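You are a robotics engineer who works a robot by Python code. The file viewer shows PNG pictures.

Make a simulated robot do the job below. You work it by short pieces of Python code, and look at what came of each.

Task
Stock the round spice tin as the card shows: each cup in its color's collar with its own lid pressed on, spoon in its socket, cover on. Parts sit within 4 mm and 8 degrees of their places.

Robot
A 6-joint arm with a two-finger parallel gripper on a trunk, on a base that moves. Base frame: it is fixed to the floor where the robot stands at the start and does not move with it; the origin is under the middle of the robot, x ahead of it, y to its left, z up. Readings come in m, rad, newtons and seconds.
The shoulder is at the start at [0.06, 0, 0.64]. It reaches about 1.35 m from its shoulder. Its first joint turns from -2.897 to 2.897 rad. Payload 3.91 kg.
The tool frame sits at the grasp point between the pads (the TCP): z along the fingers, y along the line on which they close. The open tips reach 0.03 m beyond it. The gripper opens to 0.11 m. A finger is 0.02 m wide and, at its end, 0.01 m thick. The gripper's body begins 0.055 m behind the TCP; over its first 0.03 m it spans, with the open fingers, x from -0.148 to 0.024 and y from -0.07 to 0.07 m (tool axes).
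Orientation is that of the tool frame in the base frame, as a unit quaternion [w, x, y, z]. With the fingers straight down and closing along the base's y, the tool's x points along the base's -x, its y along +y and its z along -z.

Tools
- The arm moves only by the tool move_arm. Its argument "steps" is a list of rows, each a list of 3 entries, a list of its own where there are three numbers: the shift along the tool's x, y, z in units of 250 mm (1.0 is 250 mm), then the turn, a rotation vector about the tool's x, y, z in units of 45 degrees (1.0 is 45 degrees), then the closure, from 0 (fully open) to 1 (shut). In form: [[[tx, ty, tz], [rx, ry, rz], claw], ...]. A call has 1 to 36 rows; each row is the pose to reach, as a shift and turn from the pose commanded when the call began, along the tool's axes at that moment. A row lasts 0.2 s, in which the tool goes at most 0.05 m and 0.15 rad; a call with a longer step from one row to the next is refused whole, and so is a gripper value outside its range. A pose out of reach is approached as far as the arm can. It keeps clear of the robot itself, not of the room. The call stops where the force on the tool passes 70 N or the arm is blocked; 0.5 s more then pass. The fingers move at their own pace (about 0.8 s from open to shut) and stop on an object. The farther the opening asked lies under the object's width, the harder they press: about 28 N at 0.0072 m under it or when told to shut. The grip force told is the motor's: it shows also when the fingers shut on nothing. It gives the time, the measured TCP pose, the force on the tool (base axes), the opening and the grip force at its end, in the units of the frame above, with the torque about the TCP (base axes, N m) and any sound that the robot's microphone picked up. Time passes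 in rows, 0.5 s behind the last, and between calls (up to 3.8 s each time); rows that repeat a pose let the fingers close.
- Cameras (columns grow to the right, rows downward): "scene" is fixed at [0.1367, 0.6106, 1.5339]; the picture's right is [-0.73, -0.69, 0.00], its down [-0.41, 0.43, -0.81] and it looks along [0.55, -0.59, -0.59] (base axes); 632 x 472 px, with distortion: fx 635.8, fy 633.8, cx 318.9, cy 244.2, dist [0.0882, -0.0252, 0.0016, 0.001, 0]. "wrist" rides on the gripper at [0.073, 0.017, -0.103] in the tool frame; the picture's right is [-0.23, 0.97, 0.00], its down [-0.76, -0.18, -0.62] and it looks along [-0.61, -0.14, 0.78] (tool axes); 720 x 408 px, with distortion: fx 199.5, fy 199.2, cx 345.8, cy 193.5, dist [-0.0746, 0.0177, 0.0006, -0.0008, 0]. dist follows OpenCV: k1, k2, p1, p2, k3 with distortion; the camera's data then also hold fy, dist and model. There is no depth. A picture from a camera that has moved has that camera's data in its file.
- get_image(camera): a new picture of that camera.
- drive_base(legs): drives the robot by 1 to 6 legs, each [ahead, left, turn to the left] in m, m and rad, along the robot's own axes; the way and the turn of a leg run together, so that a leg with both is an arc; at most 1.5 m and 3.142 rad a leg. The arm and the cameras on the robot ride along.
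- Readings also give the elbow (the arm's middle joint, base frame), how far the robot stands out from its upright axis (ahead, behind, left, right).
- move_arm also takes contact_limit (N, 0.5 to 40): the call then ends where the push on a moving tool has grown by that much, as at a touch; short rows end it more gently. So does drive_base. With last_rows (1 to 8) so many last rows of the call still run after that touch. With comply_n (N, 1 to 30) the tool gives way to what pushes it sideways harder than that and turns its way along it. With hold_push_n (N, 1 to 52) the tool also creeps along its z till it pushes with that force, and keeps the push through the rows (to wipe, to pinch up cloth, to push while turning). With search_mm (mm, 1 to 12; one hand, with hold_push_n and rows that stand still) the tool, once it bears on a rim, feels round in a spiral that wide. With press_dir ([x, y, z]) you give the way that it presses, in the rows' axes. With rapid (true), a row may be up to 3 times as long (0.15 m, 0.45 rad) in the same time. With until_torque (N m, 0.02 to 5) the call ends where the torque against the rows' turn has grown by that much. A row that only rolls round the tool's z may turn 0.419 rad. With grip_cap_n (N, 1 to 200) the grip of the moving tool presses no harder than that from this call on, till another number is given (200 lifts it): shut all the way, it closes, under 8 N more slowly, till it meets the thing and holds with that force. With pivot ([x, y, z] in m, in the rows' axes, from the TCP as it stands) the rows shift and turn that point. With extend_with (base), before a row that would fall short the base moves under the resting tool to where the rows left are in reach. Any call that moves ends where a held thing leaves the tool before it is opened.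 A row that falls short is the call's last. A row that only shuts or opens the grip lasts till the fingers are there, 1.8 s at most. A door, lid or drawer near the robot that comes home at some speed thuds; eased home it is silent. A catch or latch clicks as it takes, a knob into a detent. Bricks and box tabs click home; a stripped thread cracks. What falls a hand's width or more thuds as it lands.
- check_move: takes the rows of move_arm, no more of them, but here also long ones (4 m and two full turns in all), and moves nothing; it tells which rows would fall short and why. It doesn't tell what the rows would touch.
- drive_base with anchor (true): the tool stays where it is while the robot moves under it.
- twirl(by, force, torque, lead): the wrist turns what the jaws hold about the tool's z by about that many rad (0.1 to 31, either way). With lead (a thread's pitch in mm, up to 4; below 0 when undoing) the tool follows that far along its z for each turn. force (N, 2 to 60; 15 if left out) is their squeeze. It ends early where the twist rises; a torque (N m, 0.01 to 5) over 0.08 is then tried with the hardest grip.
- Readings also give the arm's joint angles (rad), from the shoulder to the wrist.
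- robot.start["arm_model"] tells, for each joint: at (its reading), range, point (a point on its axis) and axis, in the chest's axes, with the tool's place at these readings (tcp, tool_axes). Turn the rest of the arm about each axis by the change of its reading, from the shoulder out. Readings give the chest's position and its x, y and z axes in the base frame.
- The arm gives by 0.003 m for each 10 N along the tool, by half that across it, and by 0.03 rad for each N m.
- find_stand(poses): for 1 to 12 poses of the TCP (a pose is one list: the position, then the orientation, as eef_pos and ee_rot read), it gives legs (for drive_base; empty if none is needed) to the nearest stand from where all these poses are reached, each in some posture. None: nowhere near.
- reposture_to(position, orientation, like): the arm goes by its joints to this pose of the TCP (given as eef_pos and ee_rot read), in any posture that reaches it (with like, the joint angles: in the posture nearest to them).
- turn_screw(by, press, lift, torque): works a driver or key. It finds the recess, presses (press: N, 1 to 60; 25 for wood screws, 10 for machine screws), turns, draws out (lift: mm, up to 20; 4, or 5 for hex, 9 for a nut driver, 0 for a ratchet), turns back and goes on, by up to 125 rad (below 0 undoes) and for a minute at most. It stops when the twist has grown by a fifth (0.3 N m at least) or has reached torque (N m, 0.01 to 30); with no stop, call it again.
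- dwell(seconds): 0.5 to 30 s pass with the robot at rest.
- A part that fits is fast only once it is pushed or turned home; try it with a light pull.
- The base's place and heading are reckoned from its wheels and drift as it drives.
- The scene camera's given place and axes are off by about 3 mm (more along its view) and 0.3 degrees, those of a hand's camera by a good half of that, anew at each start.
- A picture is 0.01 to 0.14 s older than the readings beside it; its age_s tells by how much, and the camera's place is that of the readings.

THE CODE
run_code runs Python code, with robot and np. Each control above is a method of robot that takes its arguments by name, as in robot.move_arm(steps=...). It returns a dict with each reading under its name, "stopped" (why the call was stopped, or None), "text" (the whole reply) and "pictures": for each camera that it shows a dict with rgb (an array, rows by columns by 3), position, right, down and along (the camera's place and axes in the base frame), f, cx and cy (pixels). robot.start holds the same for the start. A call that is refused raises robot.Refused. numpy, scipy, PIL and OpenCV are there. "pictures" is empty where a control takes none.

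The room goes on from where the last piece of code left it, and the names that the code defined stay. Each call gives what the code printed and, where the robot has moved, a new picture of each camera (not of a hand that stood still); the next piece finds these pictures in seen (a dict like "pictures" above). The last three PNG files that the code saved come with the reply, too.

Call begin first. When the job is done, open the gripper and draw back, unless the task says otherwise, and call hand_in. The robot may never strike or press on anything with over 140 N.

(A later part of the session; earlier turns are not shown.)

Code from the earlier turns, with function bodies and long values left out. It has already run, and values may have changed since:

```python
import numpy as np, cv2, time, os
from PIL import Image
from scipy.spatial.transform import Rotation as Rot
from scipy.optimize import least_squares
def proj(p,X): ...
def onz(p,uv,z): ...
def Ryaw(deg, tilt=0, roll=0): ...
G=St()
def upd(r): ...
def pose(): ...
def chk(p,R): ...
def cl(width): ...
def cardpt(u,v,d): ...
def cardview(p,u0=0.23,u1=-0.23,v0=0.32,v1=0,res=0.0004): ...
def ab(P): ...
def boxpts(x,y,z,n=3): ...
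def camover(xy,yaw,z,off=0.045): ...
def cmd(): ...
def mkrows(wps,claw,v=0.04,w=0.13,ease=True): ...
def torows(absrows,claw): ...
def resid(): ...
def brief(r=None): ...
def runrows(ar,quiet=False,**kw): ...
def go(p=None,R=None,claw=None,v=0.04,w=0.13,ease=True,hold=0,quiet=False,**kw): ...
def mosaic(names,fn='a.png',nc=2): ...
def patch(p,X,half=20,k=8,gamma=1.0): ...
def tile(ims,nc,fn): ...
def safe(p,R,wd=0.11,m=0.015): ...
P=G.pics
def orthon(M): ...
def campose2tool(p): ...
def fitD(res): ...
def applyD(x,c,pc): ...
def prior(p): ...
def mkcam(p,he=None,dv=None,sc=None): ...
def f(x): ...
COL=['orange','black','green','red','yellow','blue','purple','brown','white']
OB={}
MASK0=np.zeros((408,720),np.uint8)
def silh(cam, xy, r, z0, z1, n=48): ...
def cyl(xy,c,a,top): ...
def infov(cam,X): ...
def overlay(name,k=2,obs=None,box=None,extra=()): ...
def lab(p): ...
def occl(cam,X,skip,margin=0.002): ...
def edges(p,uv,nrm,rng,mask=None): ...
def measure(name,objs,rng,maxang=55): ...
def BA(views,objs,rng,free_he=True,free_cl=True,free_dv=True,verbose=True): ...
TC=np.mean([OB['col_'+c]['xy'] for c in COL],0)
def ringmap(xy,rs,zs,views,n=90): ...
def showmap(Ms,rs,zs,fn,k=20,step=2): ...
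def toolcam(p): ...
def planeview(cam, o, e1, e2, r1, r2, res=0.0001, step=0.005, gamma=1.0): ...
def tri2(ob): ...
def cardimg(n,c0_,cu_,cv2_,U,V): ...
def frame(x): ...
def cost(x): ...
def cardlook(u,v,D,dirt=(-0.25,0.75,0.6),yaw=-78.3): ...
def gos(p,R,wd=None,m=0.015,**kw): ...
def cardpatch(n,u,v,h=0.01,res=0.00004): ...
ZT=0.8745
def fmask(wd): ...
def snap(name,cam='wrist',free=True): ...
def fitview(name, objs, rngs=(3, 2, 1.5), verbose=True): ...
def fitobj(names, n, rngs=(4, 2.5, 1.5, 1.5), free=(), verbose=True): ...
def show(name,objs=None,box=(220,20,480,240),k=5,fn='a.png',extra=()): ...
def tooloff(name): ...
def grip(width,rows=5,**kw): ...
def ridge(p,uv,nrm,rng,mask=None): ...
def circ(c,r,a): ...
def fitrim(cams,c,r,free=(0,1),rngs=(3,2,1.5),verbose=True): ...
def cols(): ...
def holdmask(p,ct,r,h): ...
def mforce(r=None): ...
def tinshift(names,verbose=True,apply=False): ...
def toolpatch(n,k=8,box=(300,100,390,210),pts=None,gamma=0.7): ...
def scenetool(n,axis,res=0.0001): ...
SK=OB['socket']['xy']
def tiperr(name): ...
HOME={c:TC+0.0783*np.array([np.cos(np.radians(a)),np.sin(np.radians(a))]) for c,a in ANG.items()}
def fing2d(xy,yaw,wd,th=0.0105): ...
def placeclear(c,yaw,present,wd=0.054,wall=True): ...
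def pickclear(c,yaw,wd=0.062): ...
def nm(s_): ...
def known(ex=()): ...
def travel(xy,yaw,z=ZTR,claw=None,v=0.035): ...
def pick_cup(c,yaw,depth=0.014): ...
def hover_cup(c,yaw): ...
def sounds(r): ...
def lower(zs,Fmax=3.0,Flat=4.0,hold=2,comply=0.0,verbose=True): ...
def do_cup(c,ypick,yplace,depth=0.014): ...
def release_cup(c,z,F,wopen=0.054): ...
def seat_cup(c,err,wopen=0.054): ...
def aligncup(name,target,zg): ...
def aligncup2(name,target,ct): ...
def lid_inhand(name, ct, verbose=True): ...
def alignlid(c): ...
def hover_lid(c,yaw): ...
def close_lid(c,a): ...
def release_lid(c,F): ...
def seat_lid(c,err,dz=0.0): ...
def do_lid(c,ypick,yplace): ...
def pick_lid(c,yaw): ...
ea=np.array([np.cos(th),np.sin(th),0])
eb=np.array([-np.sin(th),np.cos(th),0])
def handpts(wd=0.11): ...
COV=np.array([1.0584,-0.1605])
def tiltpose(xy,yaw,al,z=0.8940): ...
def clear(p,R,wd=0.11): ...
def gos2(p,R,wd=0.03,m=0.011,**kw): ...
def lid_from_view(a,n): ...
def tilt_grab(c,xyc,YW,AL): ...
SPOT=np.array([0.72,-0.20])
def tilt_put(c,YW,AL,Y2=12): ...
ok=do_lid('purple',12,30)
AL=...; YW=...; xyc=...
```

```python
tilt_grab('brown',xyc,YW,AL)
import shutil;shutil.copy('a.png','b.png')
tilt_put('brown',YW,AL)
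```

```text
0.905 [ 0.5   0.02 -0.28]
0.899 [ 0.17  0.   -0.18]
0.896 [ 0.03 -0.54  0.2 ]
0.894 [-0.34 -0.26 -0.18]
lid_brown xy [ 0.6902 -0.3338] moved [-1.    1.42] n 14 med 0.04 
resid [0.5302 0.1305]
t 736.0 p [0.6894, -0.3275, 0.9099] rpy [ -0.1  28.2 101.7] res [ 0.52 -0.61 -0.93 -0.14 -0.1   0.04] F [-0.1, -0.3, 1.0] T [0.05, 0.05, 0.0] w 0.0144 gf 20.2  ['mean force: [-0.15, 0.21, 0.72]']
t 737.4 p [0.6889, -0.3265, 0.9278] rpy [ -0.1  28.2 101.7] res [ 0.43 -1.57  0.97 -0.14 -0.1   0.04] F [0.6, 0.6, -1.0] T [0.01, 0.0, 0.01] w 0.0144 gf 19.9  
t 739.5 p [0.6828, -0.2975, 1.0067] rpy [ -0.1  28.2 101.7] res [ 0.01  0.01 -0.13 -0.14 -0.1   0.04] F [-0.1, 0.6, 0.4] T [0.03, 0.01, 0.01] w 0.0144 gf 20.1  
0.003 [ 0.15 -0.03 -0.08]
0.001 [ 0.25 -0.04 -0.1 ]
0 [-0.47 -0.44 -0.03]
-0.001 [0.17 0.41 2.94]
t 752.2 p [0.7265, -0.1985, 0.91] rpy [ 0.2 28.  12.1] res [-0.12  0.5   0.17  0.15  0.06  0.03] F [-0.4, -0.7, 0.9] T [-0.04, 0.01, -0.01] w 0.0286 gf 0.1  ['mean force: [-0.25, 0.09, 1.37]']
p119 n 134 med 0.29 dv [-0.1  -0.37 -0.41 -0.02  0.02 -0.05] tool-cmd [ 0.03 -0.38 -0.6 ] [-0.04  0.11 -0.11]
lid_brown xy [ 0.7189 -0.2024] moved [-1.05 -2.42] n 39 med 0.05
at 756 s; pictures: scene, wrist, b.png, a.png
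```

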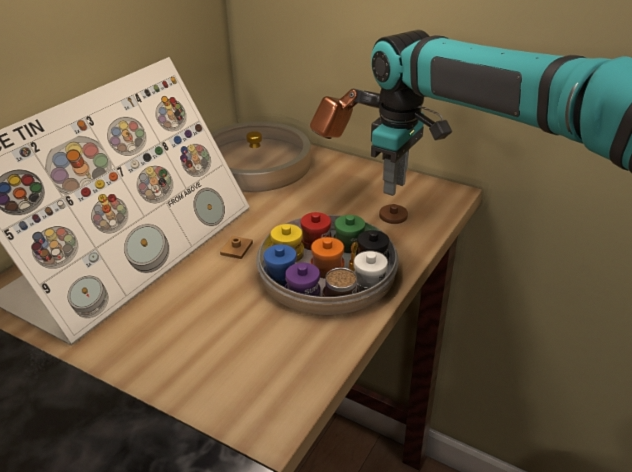

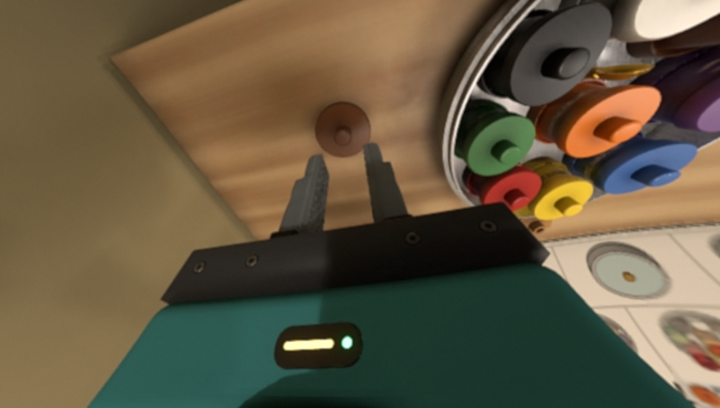

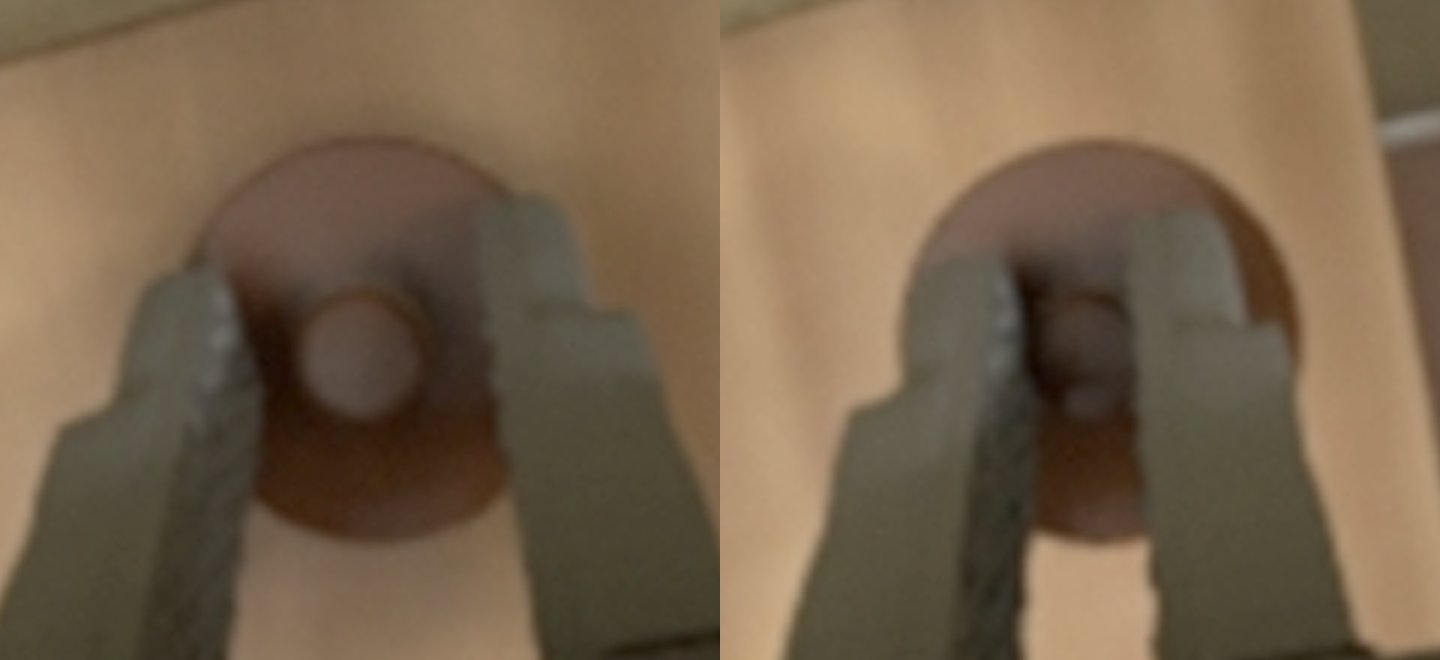

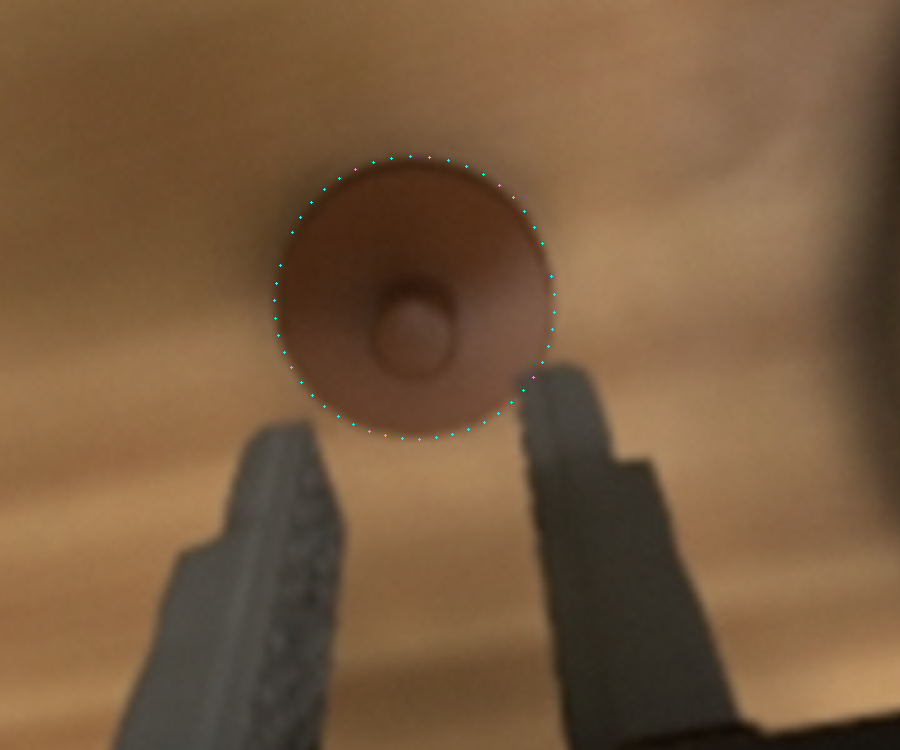

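```python
ok=do_lid('brown',12,70)
if ok:
    go(np.r_[G.cmd[0][:2],1.0],quiet=True);TV=[]
    for xy,yaw,off in [(TC,150,0.03),(TC,90,0.03),(SK,13,0.07),(TC,-40,0.03),(SK,-77,0.045),(TC,-130,0.03)]:
        gos(*camover(xy,yaw,0.99,off),hold=1,quiet=True);a=nm('T');snap(a);TV.append(a);fitview(a,known())
    mosaic(TV)
    for c in COL:
        n='lid_'+c;xy=fitobj(TV+['sc'+str(G.n)] if False else TV,n,(2,1.5),free=('z',),verbose=False);print(c,((xy-HOME[c])*1000).round(2),OB[n]['c'])
    b=nm('sc');snap(b,'scene');tinshift([b])
```

```text
p120 n 75 med 0.2 dv [ 0.24 -0.91 -0.51 -0.06 -0.01  0.01] tool-cmd [ 0.65 -1.22 -0.86] [-0.11  0.13 -0.07]
F [0.27 0.11 0.04]
p121 n 38 med 0.12 dv [ 0.1  -0.37 -0.13 -0.01  0.   -0.02] tool-cmd [ 0.45 -0.83  0.33] [-0.06  0.08 -0.1 ]
lid in tool [ 0.04  0.66 27.39]
lid in hand [-0.14  0.91 27.39] n 24
t 762.2 p [0.7191, -0.2026, 0.9091] rpy [ 0.2 -0.1 11.9] res [ 0.4  -0.39  0.04  0.24 -0.09 -0.07] F [-0.7, 0.0, 1.0] T [0.01, 0.01, -0.01] w 0.0145 gf 21.3  ['mean force: [-0.07, 0.24, 1.23]']
lid in hand [-0.84  0.42 27.39] n 21
h123 n 270 med 0.23 dv [ 0.23 -0.75 -0.15 -0.02  0.    0.02] tool-cmd [ 0.17 -0.84 -0.18] [ 0.03 -0.05 -0.18]
lid top [0.6337 0.041  0.9366] err mm [ 0.2  -0.82]
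h124 n 262 med 0.21 dv [-0.09 -0.6  -0.61  0.    0.04  0.02] tool-cmd [ 0.32 -1.07  0.11] [ 0.1  -0.1  -0.15]
lid top [0.6338 0.0413 0.9309] err mm [ 0.25 -0.53]
  z 0.9549 read 0.9553 F [ 0.12 -0.15  0.02] T [0.02, 0.01, 0.0] w 0.0145 
  z 0.9534 read 0.9538 F [-0.09 -0.21  0.39] T [0.02, -0.01, 0.04] w 0.0145 
  z 0.9524 read 0.9527 F [0.24 0.03 0.08] T [0.03, 0.04, -0.03] w 0.0145 
  z 0.9514 read 0.9511 F [-0.44  0.14  0.03] T [0.0, 0.01, -0.01] w 0.0145 
  z 0.9499 read 0.9511 F [ 0.04  0.09 -0.14] T [0.0, 0.0, 0.01] w 0.0145 
  z 0.9484 read 0.9493 F [0.06 0.34 0.01] T [-0.01, 0.01, -0.02] w 0.0145 
  z 0.9469 read 0.9476 F [ 0.27 -0.6   2.37] T [0.0, 0.09, -0.01] w 0.0145 
  z 0.9454 read 0.9475 F [ 0.99 -0.68  5.19] T [0.01, -0.01, 0.02] w 0.0145 
  z 0.9439 read 0.9474 F [-0.51  1.25  7.64] T [0.04, 0.1, -0.03] w 0.0145 
  z 0.9424 read 0.9473 F [ 1.37 -0.27 12.15] T [0.0, -0.01, 0.04] w 0.0145 ['heard: snap']
  z 0.9409 read 0.9473 F [-1.16  0.04 16.66] T [-0.02, 0.11, 0.02] w 0.0145 
t 779.1 p [0.6334, 0.041, 0.9479] rpy [ 0.1 -0.2 69.8] res [-0.16 -0.69 -0.04  0.25  0.04 -0.2 ] F [-1.9, 1.4, 2.3] T [0.04, 0.06, 0.01] w 0.0145 gf 21.3  ['mean force: [-1.65, 0.75, 2.74]']
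c125 n 324 med 0.22 dv [-0.12 -0.59 -0.4  -0.01  0.04  0.02] tool-cmd [-0.06 -0.73 -0.43] [ 0.18  0.06 -0.2 ]
brown lid off mm [-0.29  0.44]
T126 n 352 med 0.22 dv [ 0.36 -0.65 -0.52 -0.03  0.02 -0.01] tool-cmd [ 0.59 -0.49 -0.11] [0.08 0.17 0.04]
T127 n 371 med 0.21 dv [ 0.04 -0.6  -0.24  0.    0.01 -0.05] tool-cmd [ 0.32 -0.57 -0.52] [-0.24 -0.03 -0.06]
T128 n 359 med 0.2 dv [ 0.04 -0.51 -0.11 -0.01  0.03 -0.02] tool-cmd [ 0.14 -0.67 -0.04] [-0.15  0.04  0.08]
T129 n 383 med 0.21 dv [-0.35  0.23  0.06 -0.03  0.03  0.03] tool-cmd [-0.88  0.03  0.74] [-0.2  -0.14 -0.1 ]
T130 n 285 med 0.21 dv [-0.16  0.51 -0.16  0.    0.02  0.02] tool-cmd [0.05 0.26 0.05] [ 0.15 -0.02  0.08]
T131 n 366 med 0.22 dv [ 0.57  0.53 -0.81 -0.01  0.02  0.02] tool-cmd [ 0.8   0.84 -0.93] [-0.18  0.03 -0.06]
orange [-0.08 -0.03] [0.0262 0.9117 0.9207]
black [0.29 0.24] [0.0262 0.9118 0.9208]
green [-0.21  0.47] [0.0262 0.9119 0.9209]
red [-0.45 -0.15] [0.0262 0.9117 0.9207]
yellow [0.37 0.37] [0.0262 0.9122 0.9212]
blue [ 0.39 -0.06] [0.0262 0.9121 0.9211]
purple [-0.26 -0.6 ] [0.0262 0.9121 0.9211]
brown [-0.03  0.17] [0.0262 0.9121 0.9211]
white [ 0.47 -0.3 ] [0.0262 0.9124 0.9214]
tin shift ['sc132'] [-0.13 -0.23 -0.26] 30
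at 801 s; pictures: scene, wrist, a.png
```

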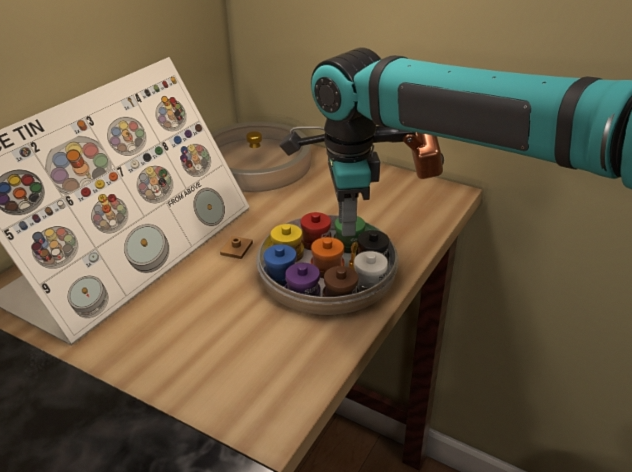

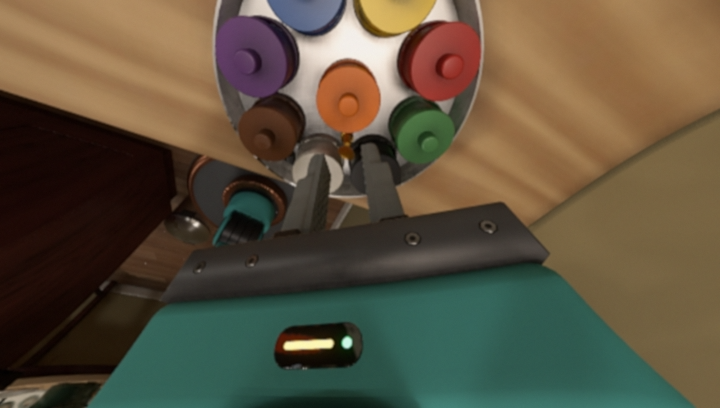

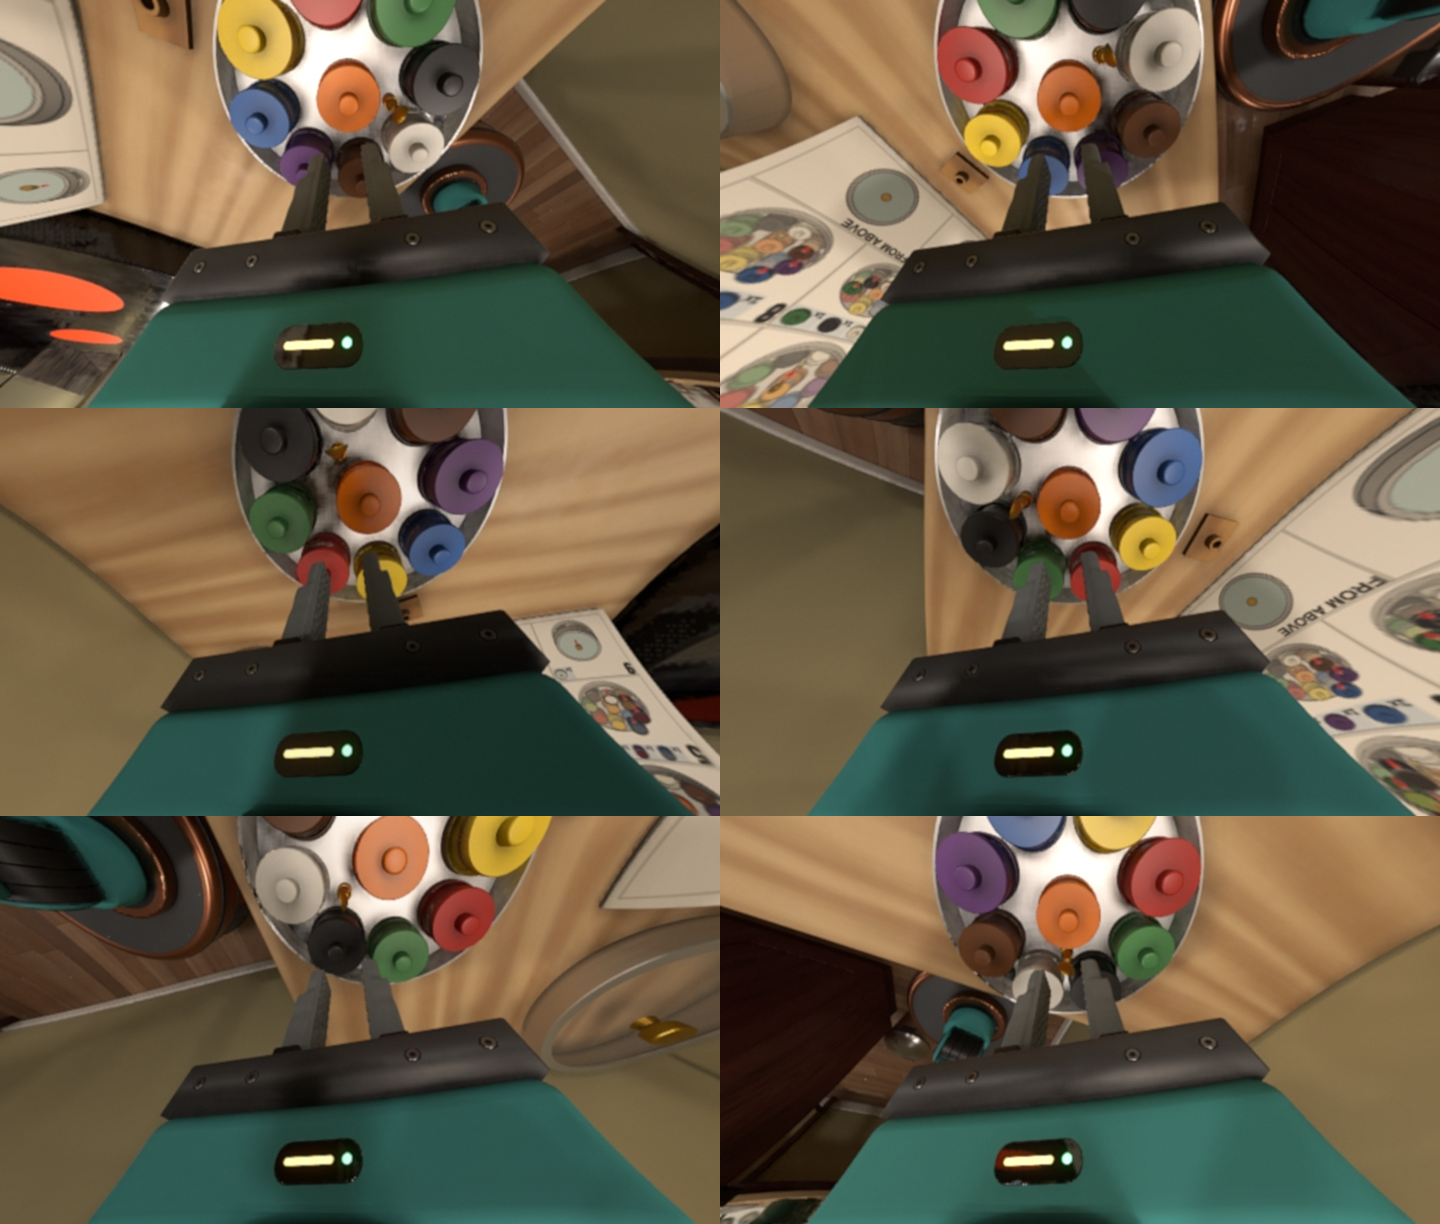

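```python
al=np.radians(13.05);nb=np.array([np.cos(al),np.sin(al),0]);hb=np.array([np.sin(al),-np.cos(al),0])
ims=[planeview(mkcam(P[n]),np.r_[SK,0.9215],hb,-nb,(-0.016,0.016),(-0.016,0.016),0.00009,gamma=0.7) for n in TV+['c98','c80']]
tile(ims,4,'a.png')
ims=[planeview(mkcam(P[n]),np.r_[SK,0.874],hb,[0,0,-1],(-0.015,0.015),(-0.07,-0.005),0.00012,gamma=0.7) for n in [TV[0],TV[5],'c104','c74']]
ims+=[planeview(mkcam(P[n]),np.r_[SK,0.874],nb,[0,0,-1],(-0.015,0.015),(-0.07,-0.005),0.00012,gamma=0.7) for n in ['sc132','p109']]
tile(ims,6,'b.png')
```

```text
at 801 s; pictures: a.png, b.png
```

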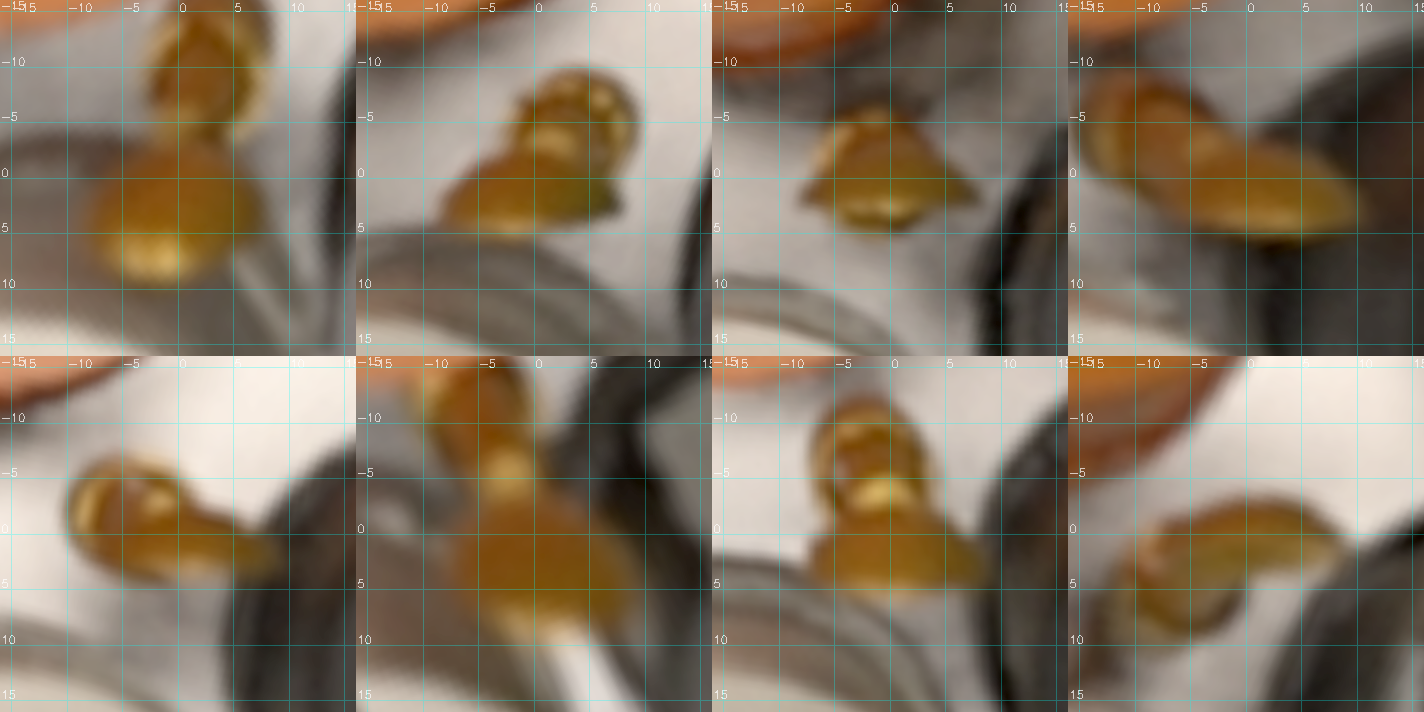

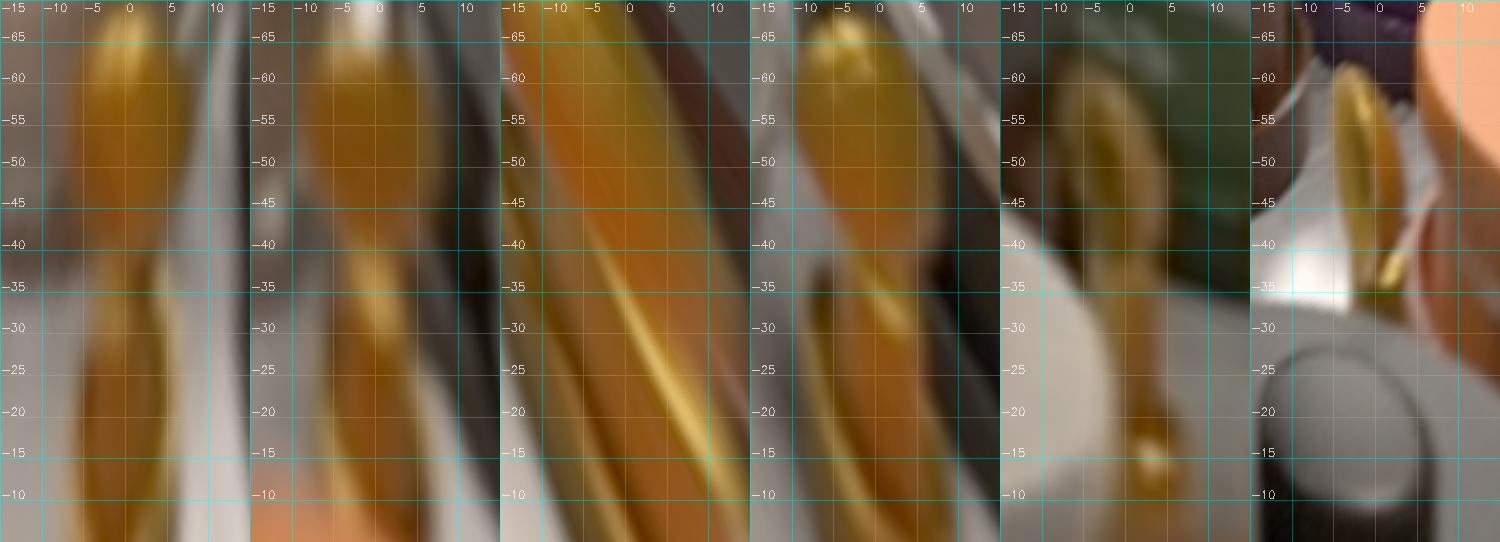

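```python
print([k for k in P if k[0] in 'hp' and k[1:].isdigit() and 104<int(k[1:])<110])
print(ab(onz(mkcam(P['h108']),[(146,132),(152,165)],ZT)),ab(onz(mkcam(P['p105']),[(84,156),(90,185)],ZT)),ab(onz(mkcam(P['R5']),[(5,88),(60,128)],ZT)),ab(onz(mkcam(P['R1']),[(690,5),(600,105)],ZT)))
print(ab(np.r_[COV,0]))
for y in [-160,-150,-140,130,140,150]:
    for z in [0.945,1.04]:
        p=np.r_[COV,z];R=Ryaw(y);o=clear(p,R,0.05);W=np.vstack(list(handpts(0.05).values()))@R.T+p
        print(y,z,'card',min(v[0] for v in o.values()),'wall',min(v[1] for v in o.values()),'amax',(W@ea).max().round(3))
r=robot.check_move(steps=torows([(np.array([0.85,-0.19,1.04]),Ryaw(-150)),(np.r_[COV,1.04],Ryaw(-150)),(np.r_[COV,0.94],Ryaw(-150))],G.claw));print(r['text'])
```

```text
['p105', 'p107', 'h108', 'p109']
[[ 1.1465 -0.5033  0.8745]
 [ 1.1516 -0.4548  0.8745]] [[ 1.146  -0.5022  0.8745]
 [ 1.1527 -0.4691  0.8745]] [[ 1.149  -0.5032  0.8745]
 [ 1.1507 -0.4569  0.8745]] [[ 1.1522 -0.2384  0.8745]
 [ 1.1468 -0.3206  0.8745]]
[[ 1.0039 -0.3718  0.    ]]
-160 0.945 card 0.084 wall 0.074 amax 1.109
-160 1.04 card 0.085 wall 0.074 amax 1.109
-150 0.945 card 0.082 wall 0.058 amax 1.112
-150 1.04 card 0.084 wall 0.058 amax 1.112
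-140 0.945 card 0.082 wall 0.035 amax 1.111
-140 1.04 card 0.086 wall 0.035 amax 1.111
130 0.945 card 0.009 wall 0.036 amax 1.071
130 1.04 card 0.049 wall 0.036 amax 1.071
140 0.945 card 0.03 wall 0.04 amax 1.073
140 1.04 card 0.069 wall 0.04 amax 1.073
150 0.945 card 0.049 wall 0.047 amax 1.079
150 1.04 card 0.084 wall 0.047 amax 1.079
would fall short: row 2, 3 (row 2: joint 5 at its end (1 is at the shoulder); short by 0.045 m and 0.0 rad; another posture of the arm reaches the last pose; with extend_with the robot looks for a place from which the rows are in reach)
at 801 s; pictures: scene, wrist
```

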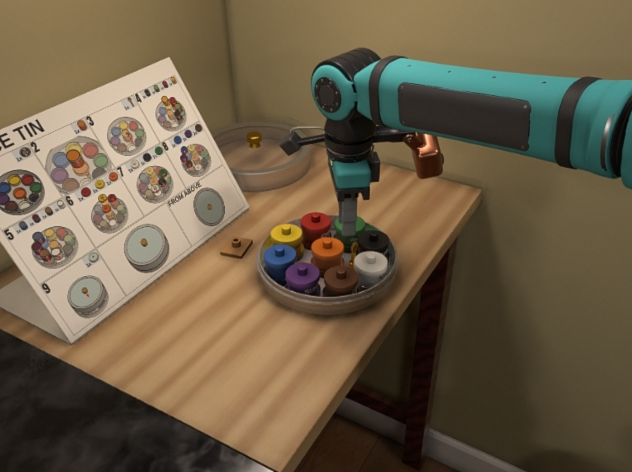

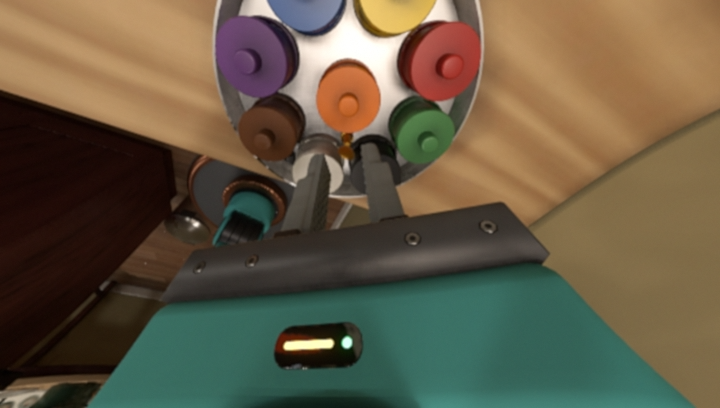

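```python
for y in [-150,150]:
  for z in [0.94,0.97,0.98,0.99,1.0,1.01]:
    way=[(np.array([0.75,-0.1,1.0]),Ryaw(-150 if y<0 else 0)),(np.array([0.85,-0.19,1.0]),Ryaw(y)),(np.r_[COV,z],Ryaw(y))]
    try: print(y,z,robot.check_move(steps=torows(way,G.claw))['text'][:150])
    except Exception as e: print(y,z,e)
print(G.last['joint angles'],G.last['elbow'])
```

```text
-150 0.94 every row is in reach
-150 0.97 every row is in reach
-150 0.98 would fall short: row 3 (row 3: the arm is stretched; short by 0.005 m and 0.0 rad; no clear posture reaches the last pose from here; it does with the
-150 0.99 would fall short: row 3 (row 3: the arm is stretched; short by 0.011 m and 0.0 rad; no clear posture reaches the last pose from here; it does with the
-150 1.0 would fall short: row 3 (row 3: joint 5 at its end (1 is at the shoulder); short by 0.017 m and 0.0 rad; no clear posture reaches the last pose from h
-150 1.01 would fall short: row 3 (row 3: the arm would meet the robot's body; short by 0.024 m and 0.0 rad; no clear posture reaches the last pose from here; i
150 0.94 would fall short: row 2, 3 (row 2: joint 6 at its end (1 is at the shoulder); short by 0.015 m and 0.436 rad; another posture of the arm reaches the l
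150 0.97 would fall short: row 2, 3 (row 2: joint 6 at its end (1 is at the shoulder); short by 0.015 m and 0.436 rad; no clear posture reaches the last pose f
150 0.98 would fall short: row 2, 3 (row 2: joint 6 at its end (1 is at the shoulder); short by 0.015 m and 0.436 rad; no clear posture reaches the last pose f
150 0.99 would fall short: row 2, 3 (row 2: joint 6 at its end (1 is at the shoulder); short by 0.015 m and 0.436 rad; no clear posture reaches the last pose f
150 1.0 would fall short: row 2, 3 (row 2: joint 6 at its end (1 is at the shoulder); short by 0.015 m and 0.436 rad; no clear posture reaches the last pose f
150 1.01 would fall short: row 2, 3 (row 2: joint 6 at its end (1 is at the shoulder); short by 0.015 m and 0.436 rad; no clear posture reaches the last pose f
[0.026, 0.026, 0.0, 1.691, -0.003, 1.422, 2.244] [0.1239, -0.0052, 1.2316]
at 801 s; pictures: scene, wrist
```

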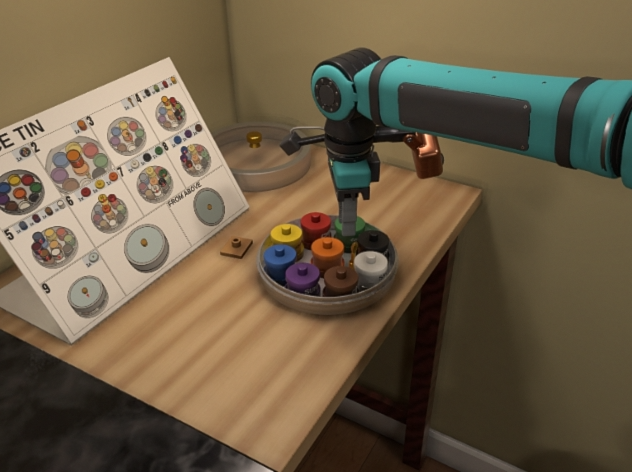

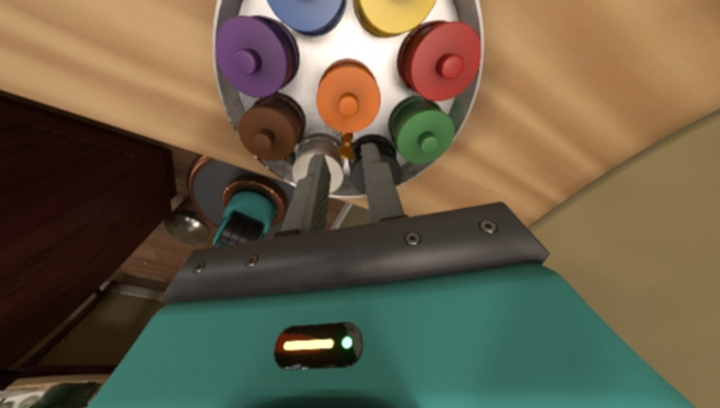

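```python
go(np.r_[0.64,0.0,1.03],Ryaw(-130),quiet=True)
b0=np.array(G.last['robot x, y, heading'])
r=upd(robot.drive_base(legs=[[0.10,0,0]]));print(r['text'])
b1=np.array(r['robot x, y, heading']);Rz=Rot.from_euler('z',b1[2]-b0[2]).as_matrix()
G.cmd=(np.r_[b1[:2],0]+Rz@(G.cmd[0]-np.r_[b0[:2],0]),Rz@G.cmd[1]);brief()
```

```text
time_s: 803.3
eef_pos: [0.7394, 0.0013, 1.03]
ee_rot: [0.001, 0.907, 0.422, -0.001]
force: [0.4, 0.2, 0.4]
wrist_torque: [-0.01, 0.01, -0.04]
grip_width: 0.0254
grip_force: 0.0
joint angles: [-0.002, -0.031, 0.0, 1.679, -0.003, 1.492, 2.271]
elbow: [0.1892, -0.001, 1.2346]
robot x, y, heading: [0.0972, -0.0016, 0.0]
stands out: [0.726, 0.305, 0.305, 0.305]
chest position: [0.1629, -0.0013, 0.6394]
chest axes: [[1.0, 0.0, -0.0031], [0.0, 1.0, 0.0], [0.0031, 0.0, 1.0]]
t 803.3 p [0.7394, 0.0013, 1.03] rpy [   0.1   -0.2 -130.1] res [-1.1  -1.    0.   -0.15  0.06 -0.1 ] F [0.4, 0.2, 0.4] T [-0.01, 0.01, -0.04] w 0.0254 gf 0.0
at 803 s; pictures: scene, wrist
```

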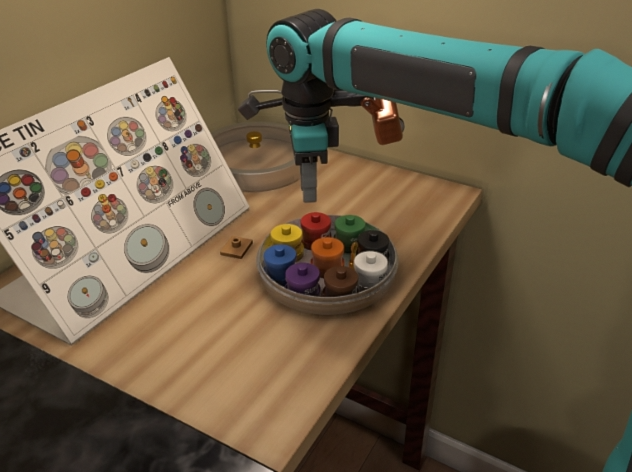

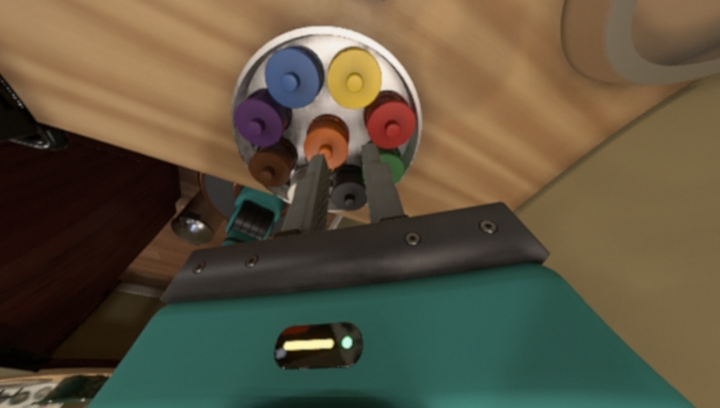

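```python
res=[];resr=[]
for xy,yaw,z in [(TC+[0.01,0],-150,1.0),(TC,-110,0.99),(TC,-70,1.0),(TC+[0,-0.02],-150,1.01)]:
    gos(*camover(xy,yaw,z,0.03),hold=1,quiet=True);a=nm('D');p=snap(a,free=False);pr=prior(p);p['prior']=(pr[0],pr[1],2.5,0.12)
    fitview(a,known(),(5,3,2,1.5));t,R=mkcam(p)['tool']
    res.append((G.cmd,np.r_[(t-G.cmd[0])*1000,np.degrees(Rot.from_matrix(R@G.cmd[1].T).as_rotvec())]));resr.append(p['dv'])
print('vision-cmd',np.mean([r[1] for r in res],0),'vision-reading',np.mean(resr,0))
```

```text
D133 n 325 med 0.14 dv [-0.93  0.62 -0.11 -0.08  0.06  0.08] tool-cmd [ 0.04 -0.88 -0.35] [-0.17  0.    0.14]
D134 n 332 med 0.17 dv [-0.79  0.84 -0.46 -0.04 -0.    0.07] tool-cmd [-0.76  0.08  0.98] [-0.26  0.3   0.04]
D135 n 345 med 0.17 dv [-0.75  1.01 -0.86 -0.03  0.01  0.03] tool-cmd [-1.62 -0.63  0.59] [-0.3   0.31 -0.16]
D136 n 337 med 0.15 dv [-0.74  2.09 -0.3  -0.06  0.04  0.15] tool-cmd [-1.03 -0.79 -0.24] [-0.31  0.15 -0.06]
vision-cmd [-0.8444 -0.5541  0.246  -0.2579  0.1903 -0.0081] vision-reading [-0.8016  1.1422 -0.4326 -0.0525  0.0264  0.0824]
at 813 s; pictures: scene, wrist
```

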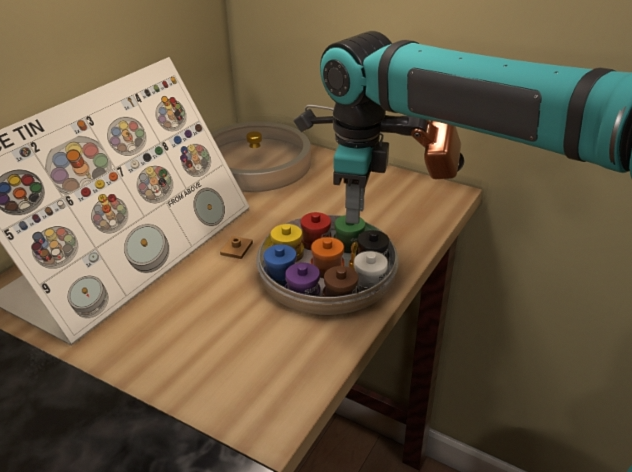

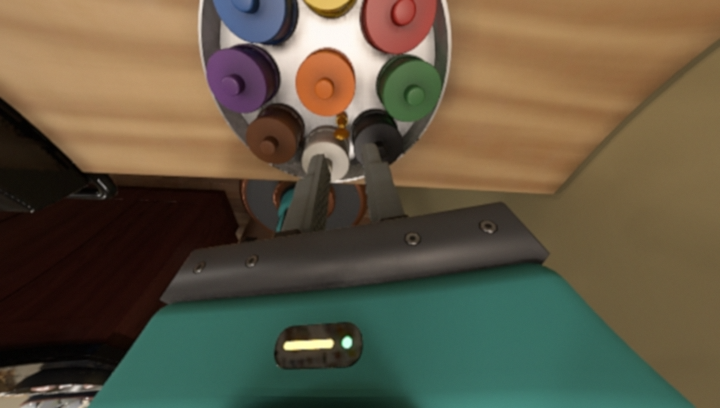

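```python
G.cmd=(G.cmd[0]+np.array([-0.00085,-0.00055,0.0002]),Rot.from_rotvec(np.radians([-0.15,0.1,0])).as_matrix()@G.cmd[1])
DR=np.array([-0.0008,0.0011,-0.0002])
def snap(name,cam='wrist',free=True):
    r=robot.get_image(camera=cam);p=dict(r['pictures'][cam]);p['tcp'],p['R']=pose();p['tcp']=p['tcp']+DR;p['cmd']=G.cmd if free else None;p['w']=G.last['grip_width']
    if cam=='wrist': p['mask']=fmask(p['w']);p['position']=p['position']+DR
    P[name]=p;return p
def safe(p,R,wd=0.11,m=0.015):
    o=clear(np.array(p,float),R,wd);ok=all(v[0]>m and v[1]>m for v in o.values())
    W=np.vstack(list(handpts(wd).values()))@R.T+p
    if (W@ea).max()>1.13: ok=False;print('backwall',(W@ea).max())
    if not ok: print('UNSAFE',o)
    return ok
Rc=Ryaw(-152)
print(robot.check_move(steps=torows([(np.array([0.85,-0.17,1.02]),Rc),(np.r_[COV,1.01],Rc),(np.r_[COV,0.94],Rc)],G.claw))['text'])
gos([0.85,-0.17,1.02],Rc,claw=cl(0.055),quiet=True)
CVW=[]
for xy,z in [(COV-0.09*ea[:2],1.02),(COV-0.04*ea[:2],1.01),(COV,0.985)]:
    gos(np.r_[xy,z],Rc,v=0.025,hold=1);a=nm('V');snap(a);CVW.append(a)
print(G.last['joint angles'])
mosaic(CVW)
```

```text
every row is in reach
t 818.2 p [0.9714, -0.1782, 1.0208] rpy [  -0.3    0.1 -152.1] res [ 1.13  0.55  0.8   0.33  0.08 -0.09] F [0.1, -0.2, 0.2] T [-0.01, -0.01, 0.01] w 0.0555 gf 0.1  
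t 819.5 p [1.0215, -0.169, 1.0103] rpy [  -0.2    0.2 -152.1] res [ 2.27 -0.39  0.3   0.25 -0.06 -0.09] F [-0.2, -0.4, -0.3] T [0.03, -0.01, 0.0] w 0.0555 gf 0.0  
t 820.5 p [1.0577, -0.161, 0.9863] rpy [  -0.2    0.2 -152.1] res [-0.7  -0.5   1.3   0.25 -0.06 -0.09] F [0.5, -1.0, 0.0] T [-0.01, 0.0, 0.01] w 0.0555 gf 0.1  
[0.178, 0.579, 0.0, 0.916, 0.003, 1.641, 2.477]
at 820 s; pictures: scene, wrist, a.png
```

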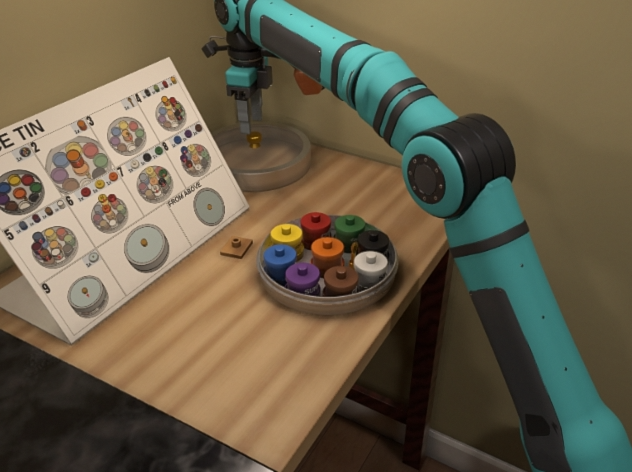

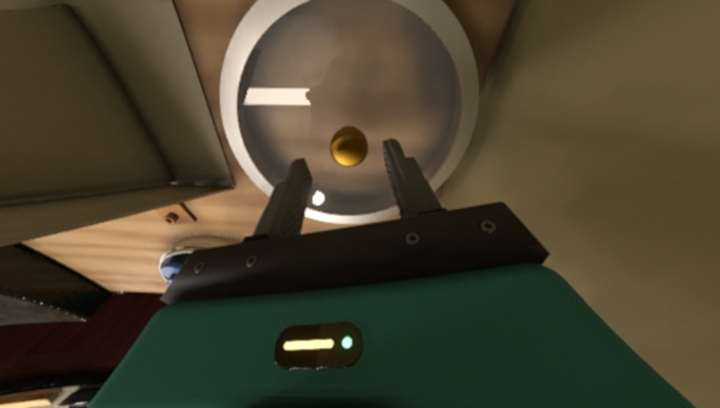

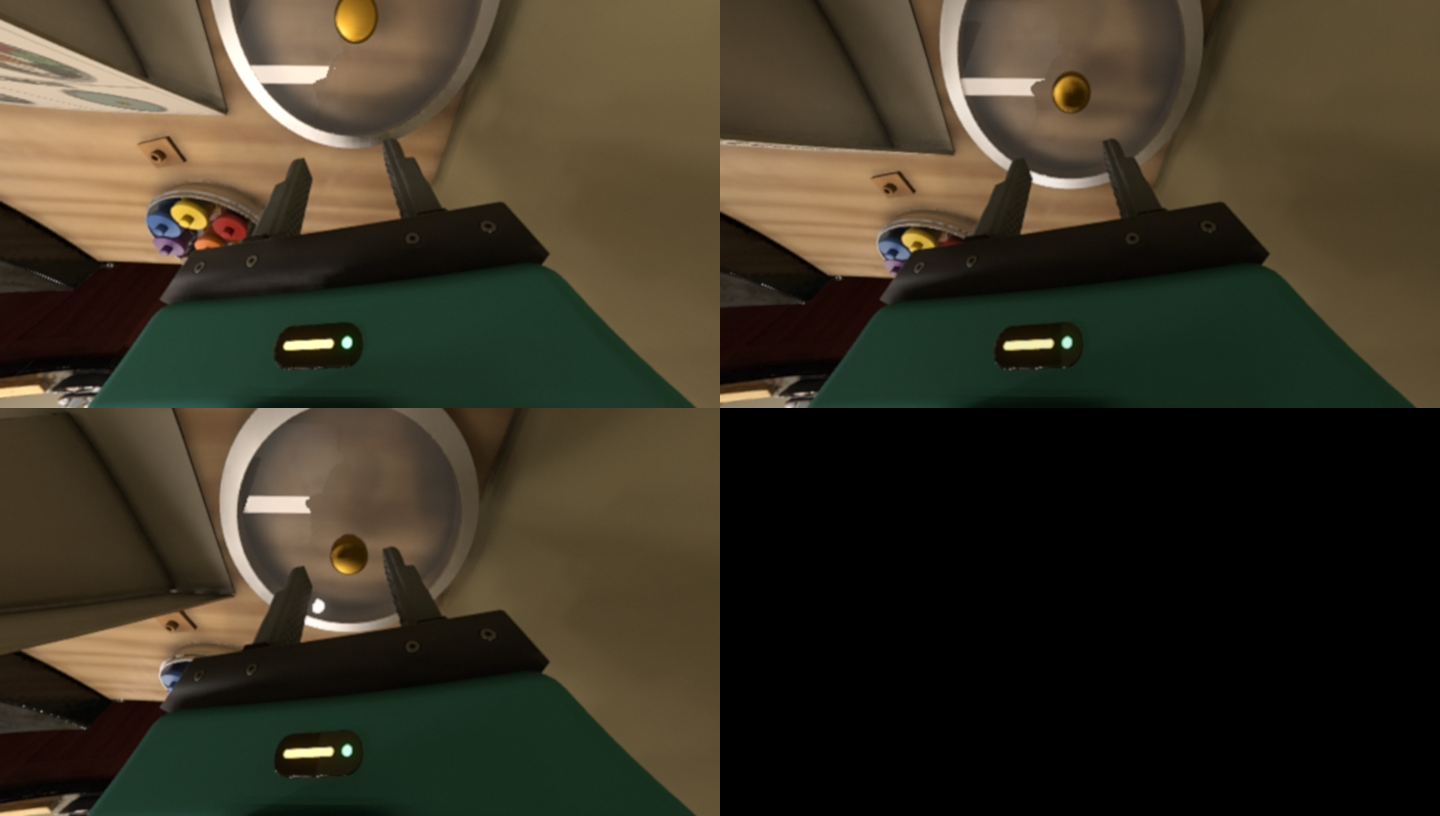

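```python
def tilt_circ(x,r,a,dz=0):
    # x: cx,cy,cz,sx,sy (slopes)
    dx,dy=r*np.cos(a),r*np.sin(a);return np.c_[x[0]+dx,x[1]+dy,x[2]+dz+x[3]*dx+x[4]*dy]
def fitcirc(cams,x,rs,free,rngs=(5,3,2,1.5),freer=False,verbose=True,n=120):
    # circles of radii rs[(r,dz)] sharing centre; x in m
    x=np.array(x,float);rs=np.array(rs,float);a0=np.arange(n)*2*np.pi/n;free=list(free)
    for rng in rngs:
        D=[]
        for cam in cams:
            for k,(r,dz) in enumerate(rs):
                X=tilt_circ(x,r,a0,dz);uv=proj(cam,X);tg=proj(cam,tilt_circ(x,r,a0+.005,dz))-uv;tg/=np.linalg.norm(tg,axis=1)[:,None];nr=np.c_[tg[:,1],-tg[:,0]]
                e,b,ok=edges(cam,uv,nr,rng,cam.get('mask',MASK0) if cam['f']<300 else None);ok&=infov(cam,X)
                if ok.sum()>5: D.append((cam,k,a0[ok],e[ok],nr[ok],np.minimum(b[ok]/8,1)))
        sc=np.array([1e-3,1e-3,1e-3,1e-2,1e-2])[free]
        def un(d):
            y=x.copy();y[free]+=d[:len(free)]*sc;r2=rs.copy()
            if freer: r2[:,0]+=d[len(free):]*1e-3
            return y,r2
        def f(d):
            y,r2=un(d);return np.concatenate([((proj(cam,tilt_circ(y,r2[k,0],a,r2[k,1]))-e)*nr).sum(1)*w for cam,k,a,e,nr,w in D]+[d*0.02])
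        so=least_squares(f,np.zeros(len(free)+freer*len(rs)),loss='cauchy',f_scale=0.12*rng+0.1);x,rs=un(so.x)
    if verbose: print('circ',(x[:3]*1000).round(2),'tilt deg',np.degrees(x[3:]).round(2),'r',(rs[:,0]*1000).round(2),'n',len(so.fun),'med',np.median(abs(so.fun)).round(2))
    return x,rs
for n in CVW: lab(P[n])
for n in ['R1','R5','h108']: lab(P[n])
cams=[mkcam(P[n]) for n in CVW]
xo,ro=fitcirc(cams,[*COV,0.913,0,0],[(0.116,0)],(0,1,2),freer=True)
xi,ri=fitcirc(cams,[*xo[:3],0,0],[(0.101,0)],(0,1,2),freer=True)
xi2,ri2=fitcirc(cams+[mkcam(P[n]) for n in ['R1','R5','S0']],xi,ri,(0,1,2),(2,1.5),freer=True)
xk,rk=fitcirc(cams,[*xo[:2],0.935,0,0],[(0.015,0)],(0,1,2),(3,2,1.5),freer=True,n=48)
a0=np.arange(90)*np.pi/45
show(CVW[2],[],(200,0,500,240),4,extra=[tilt_circ(xo,ro[0,0],a0),tilt_circ(xi,ri[0,0],a0),tilt_circ(xk,rk[0,0],a0[::3])])
ims=[]
for n in ['S0','tin6','T130','R5']:
    cam=mkcam(P[n]);o=np.r_[xo[:2],0.874];d=o-cam['position'];d[2]=0;d/=np.linalg.norm(d)
    ims.append(planeview(cam,o,[d[1],-d[0],0],[0,0,-1],(-0.022,0.022),(-0.085,-0.025),0.000125,gamma=0.7))
tile(ims,4,'b.png')
```

```text
circ [1055.82 -164.18  911.92] tilt deg [0. 0.] r [116.54] n 156 med 0.17
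circ [1056.04 -164.25  911.96] tilt deg [0. 0.] r [101.62] n 162 med 0.18
circ [1056.37 -164.01  913.99] tilt deg [0. 0.] r [100.77] n 242 med 0.19
circ [1055.59 -165.    935.89] tilt deg [0. 0.] r [15.08] n 115 med 0.21
at 820 s; pictures: a.png, b.png
```

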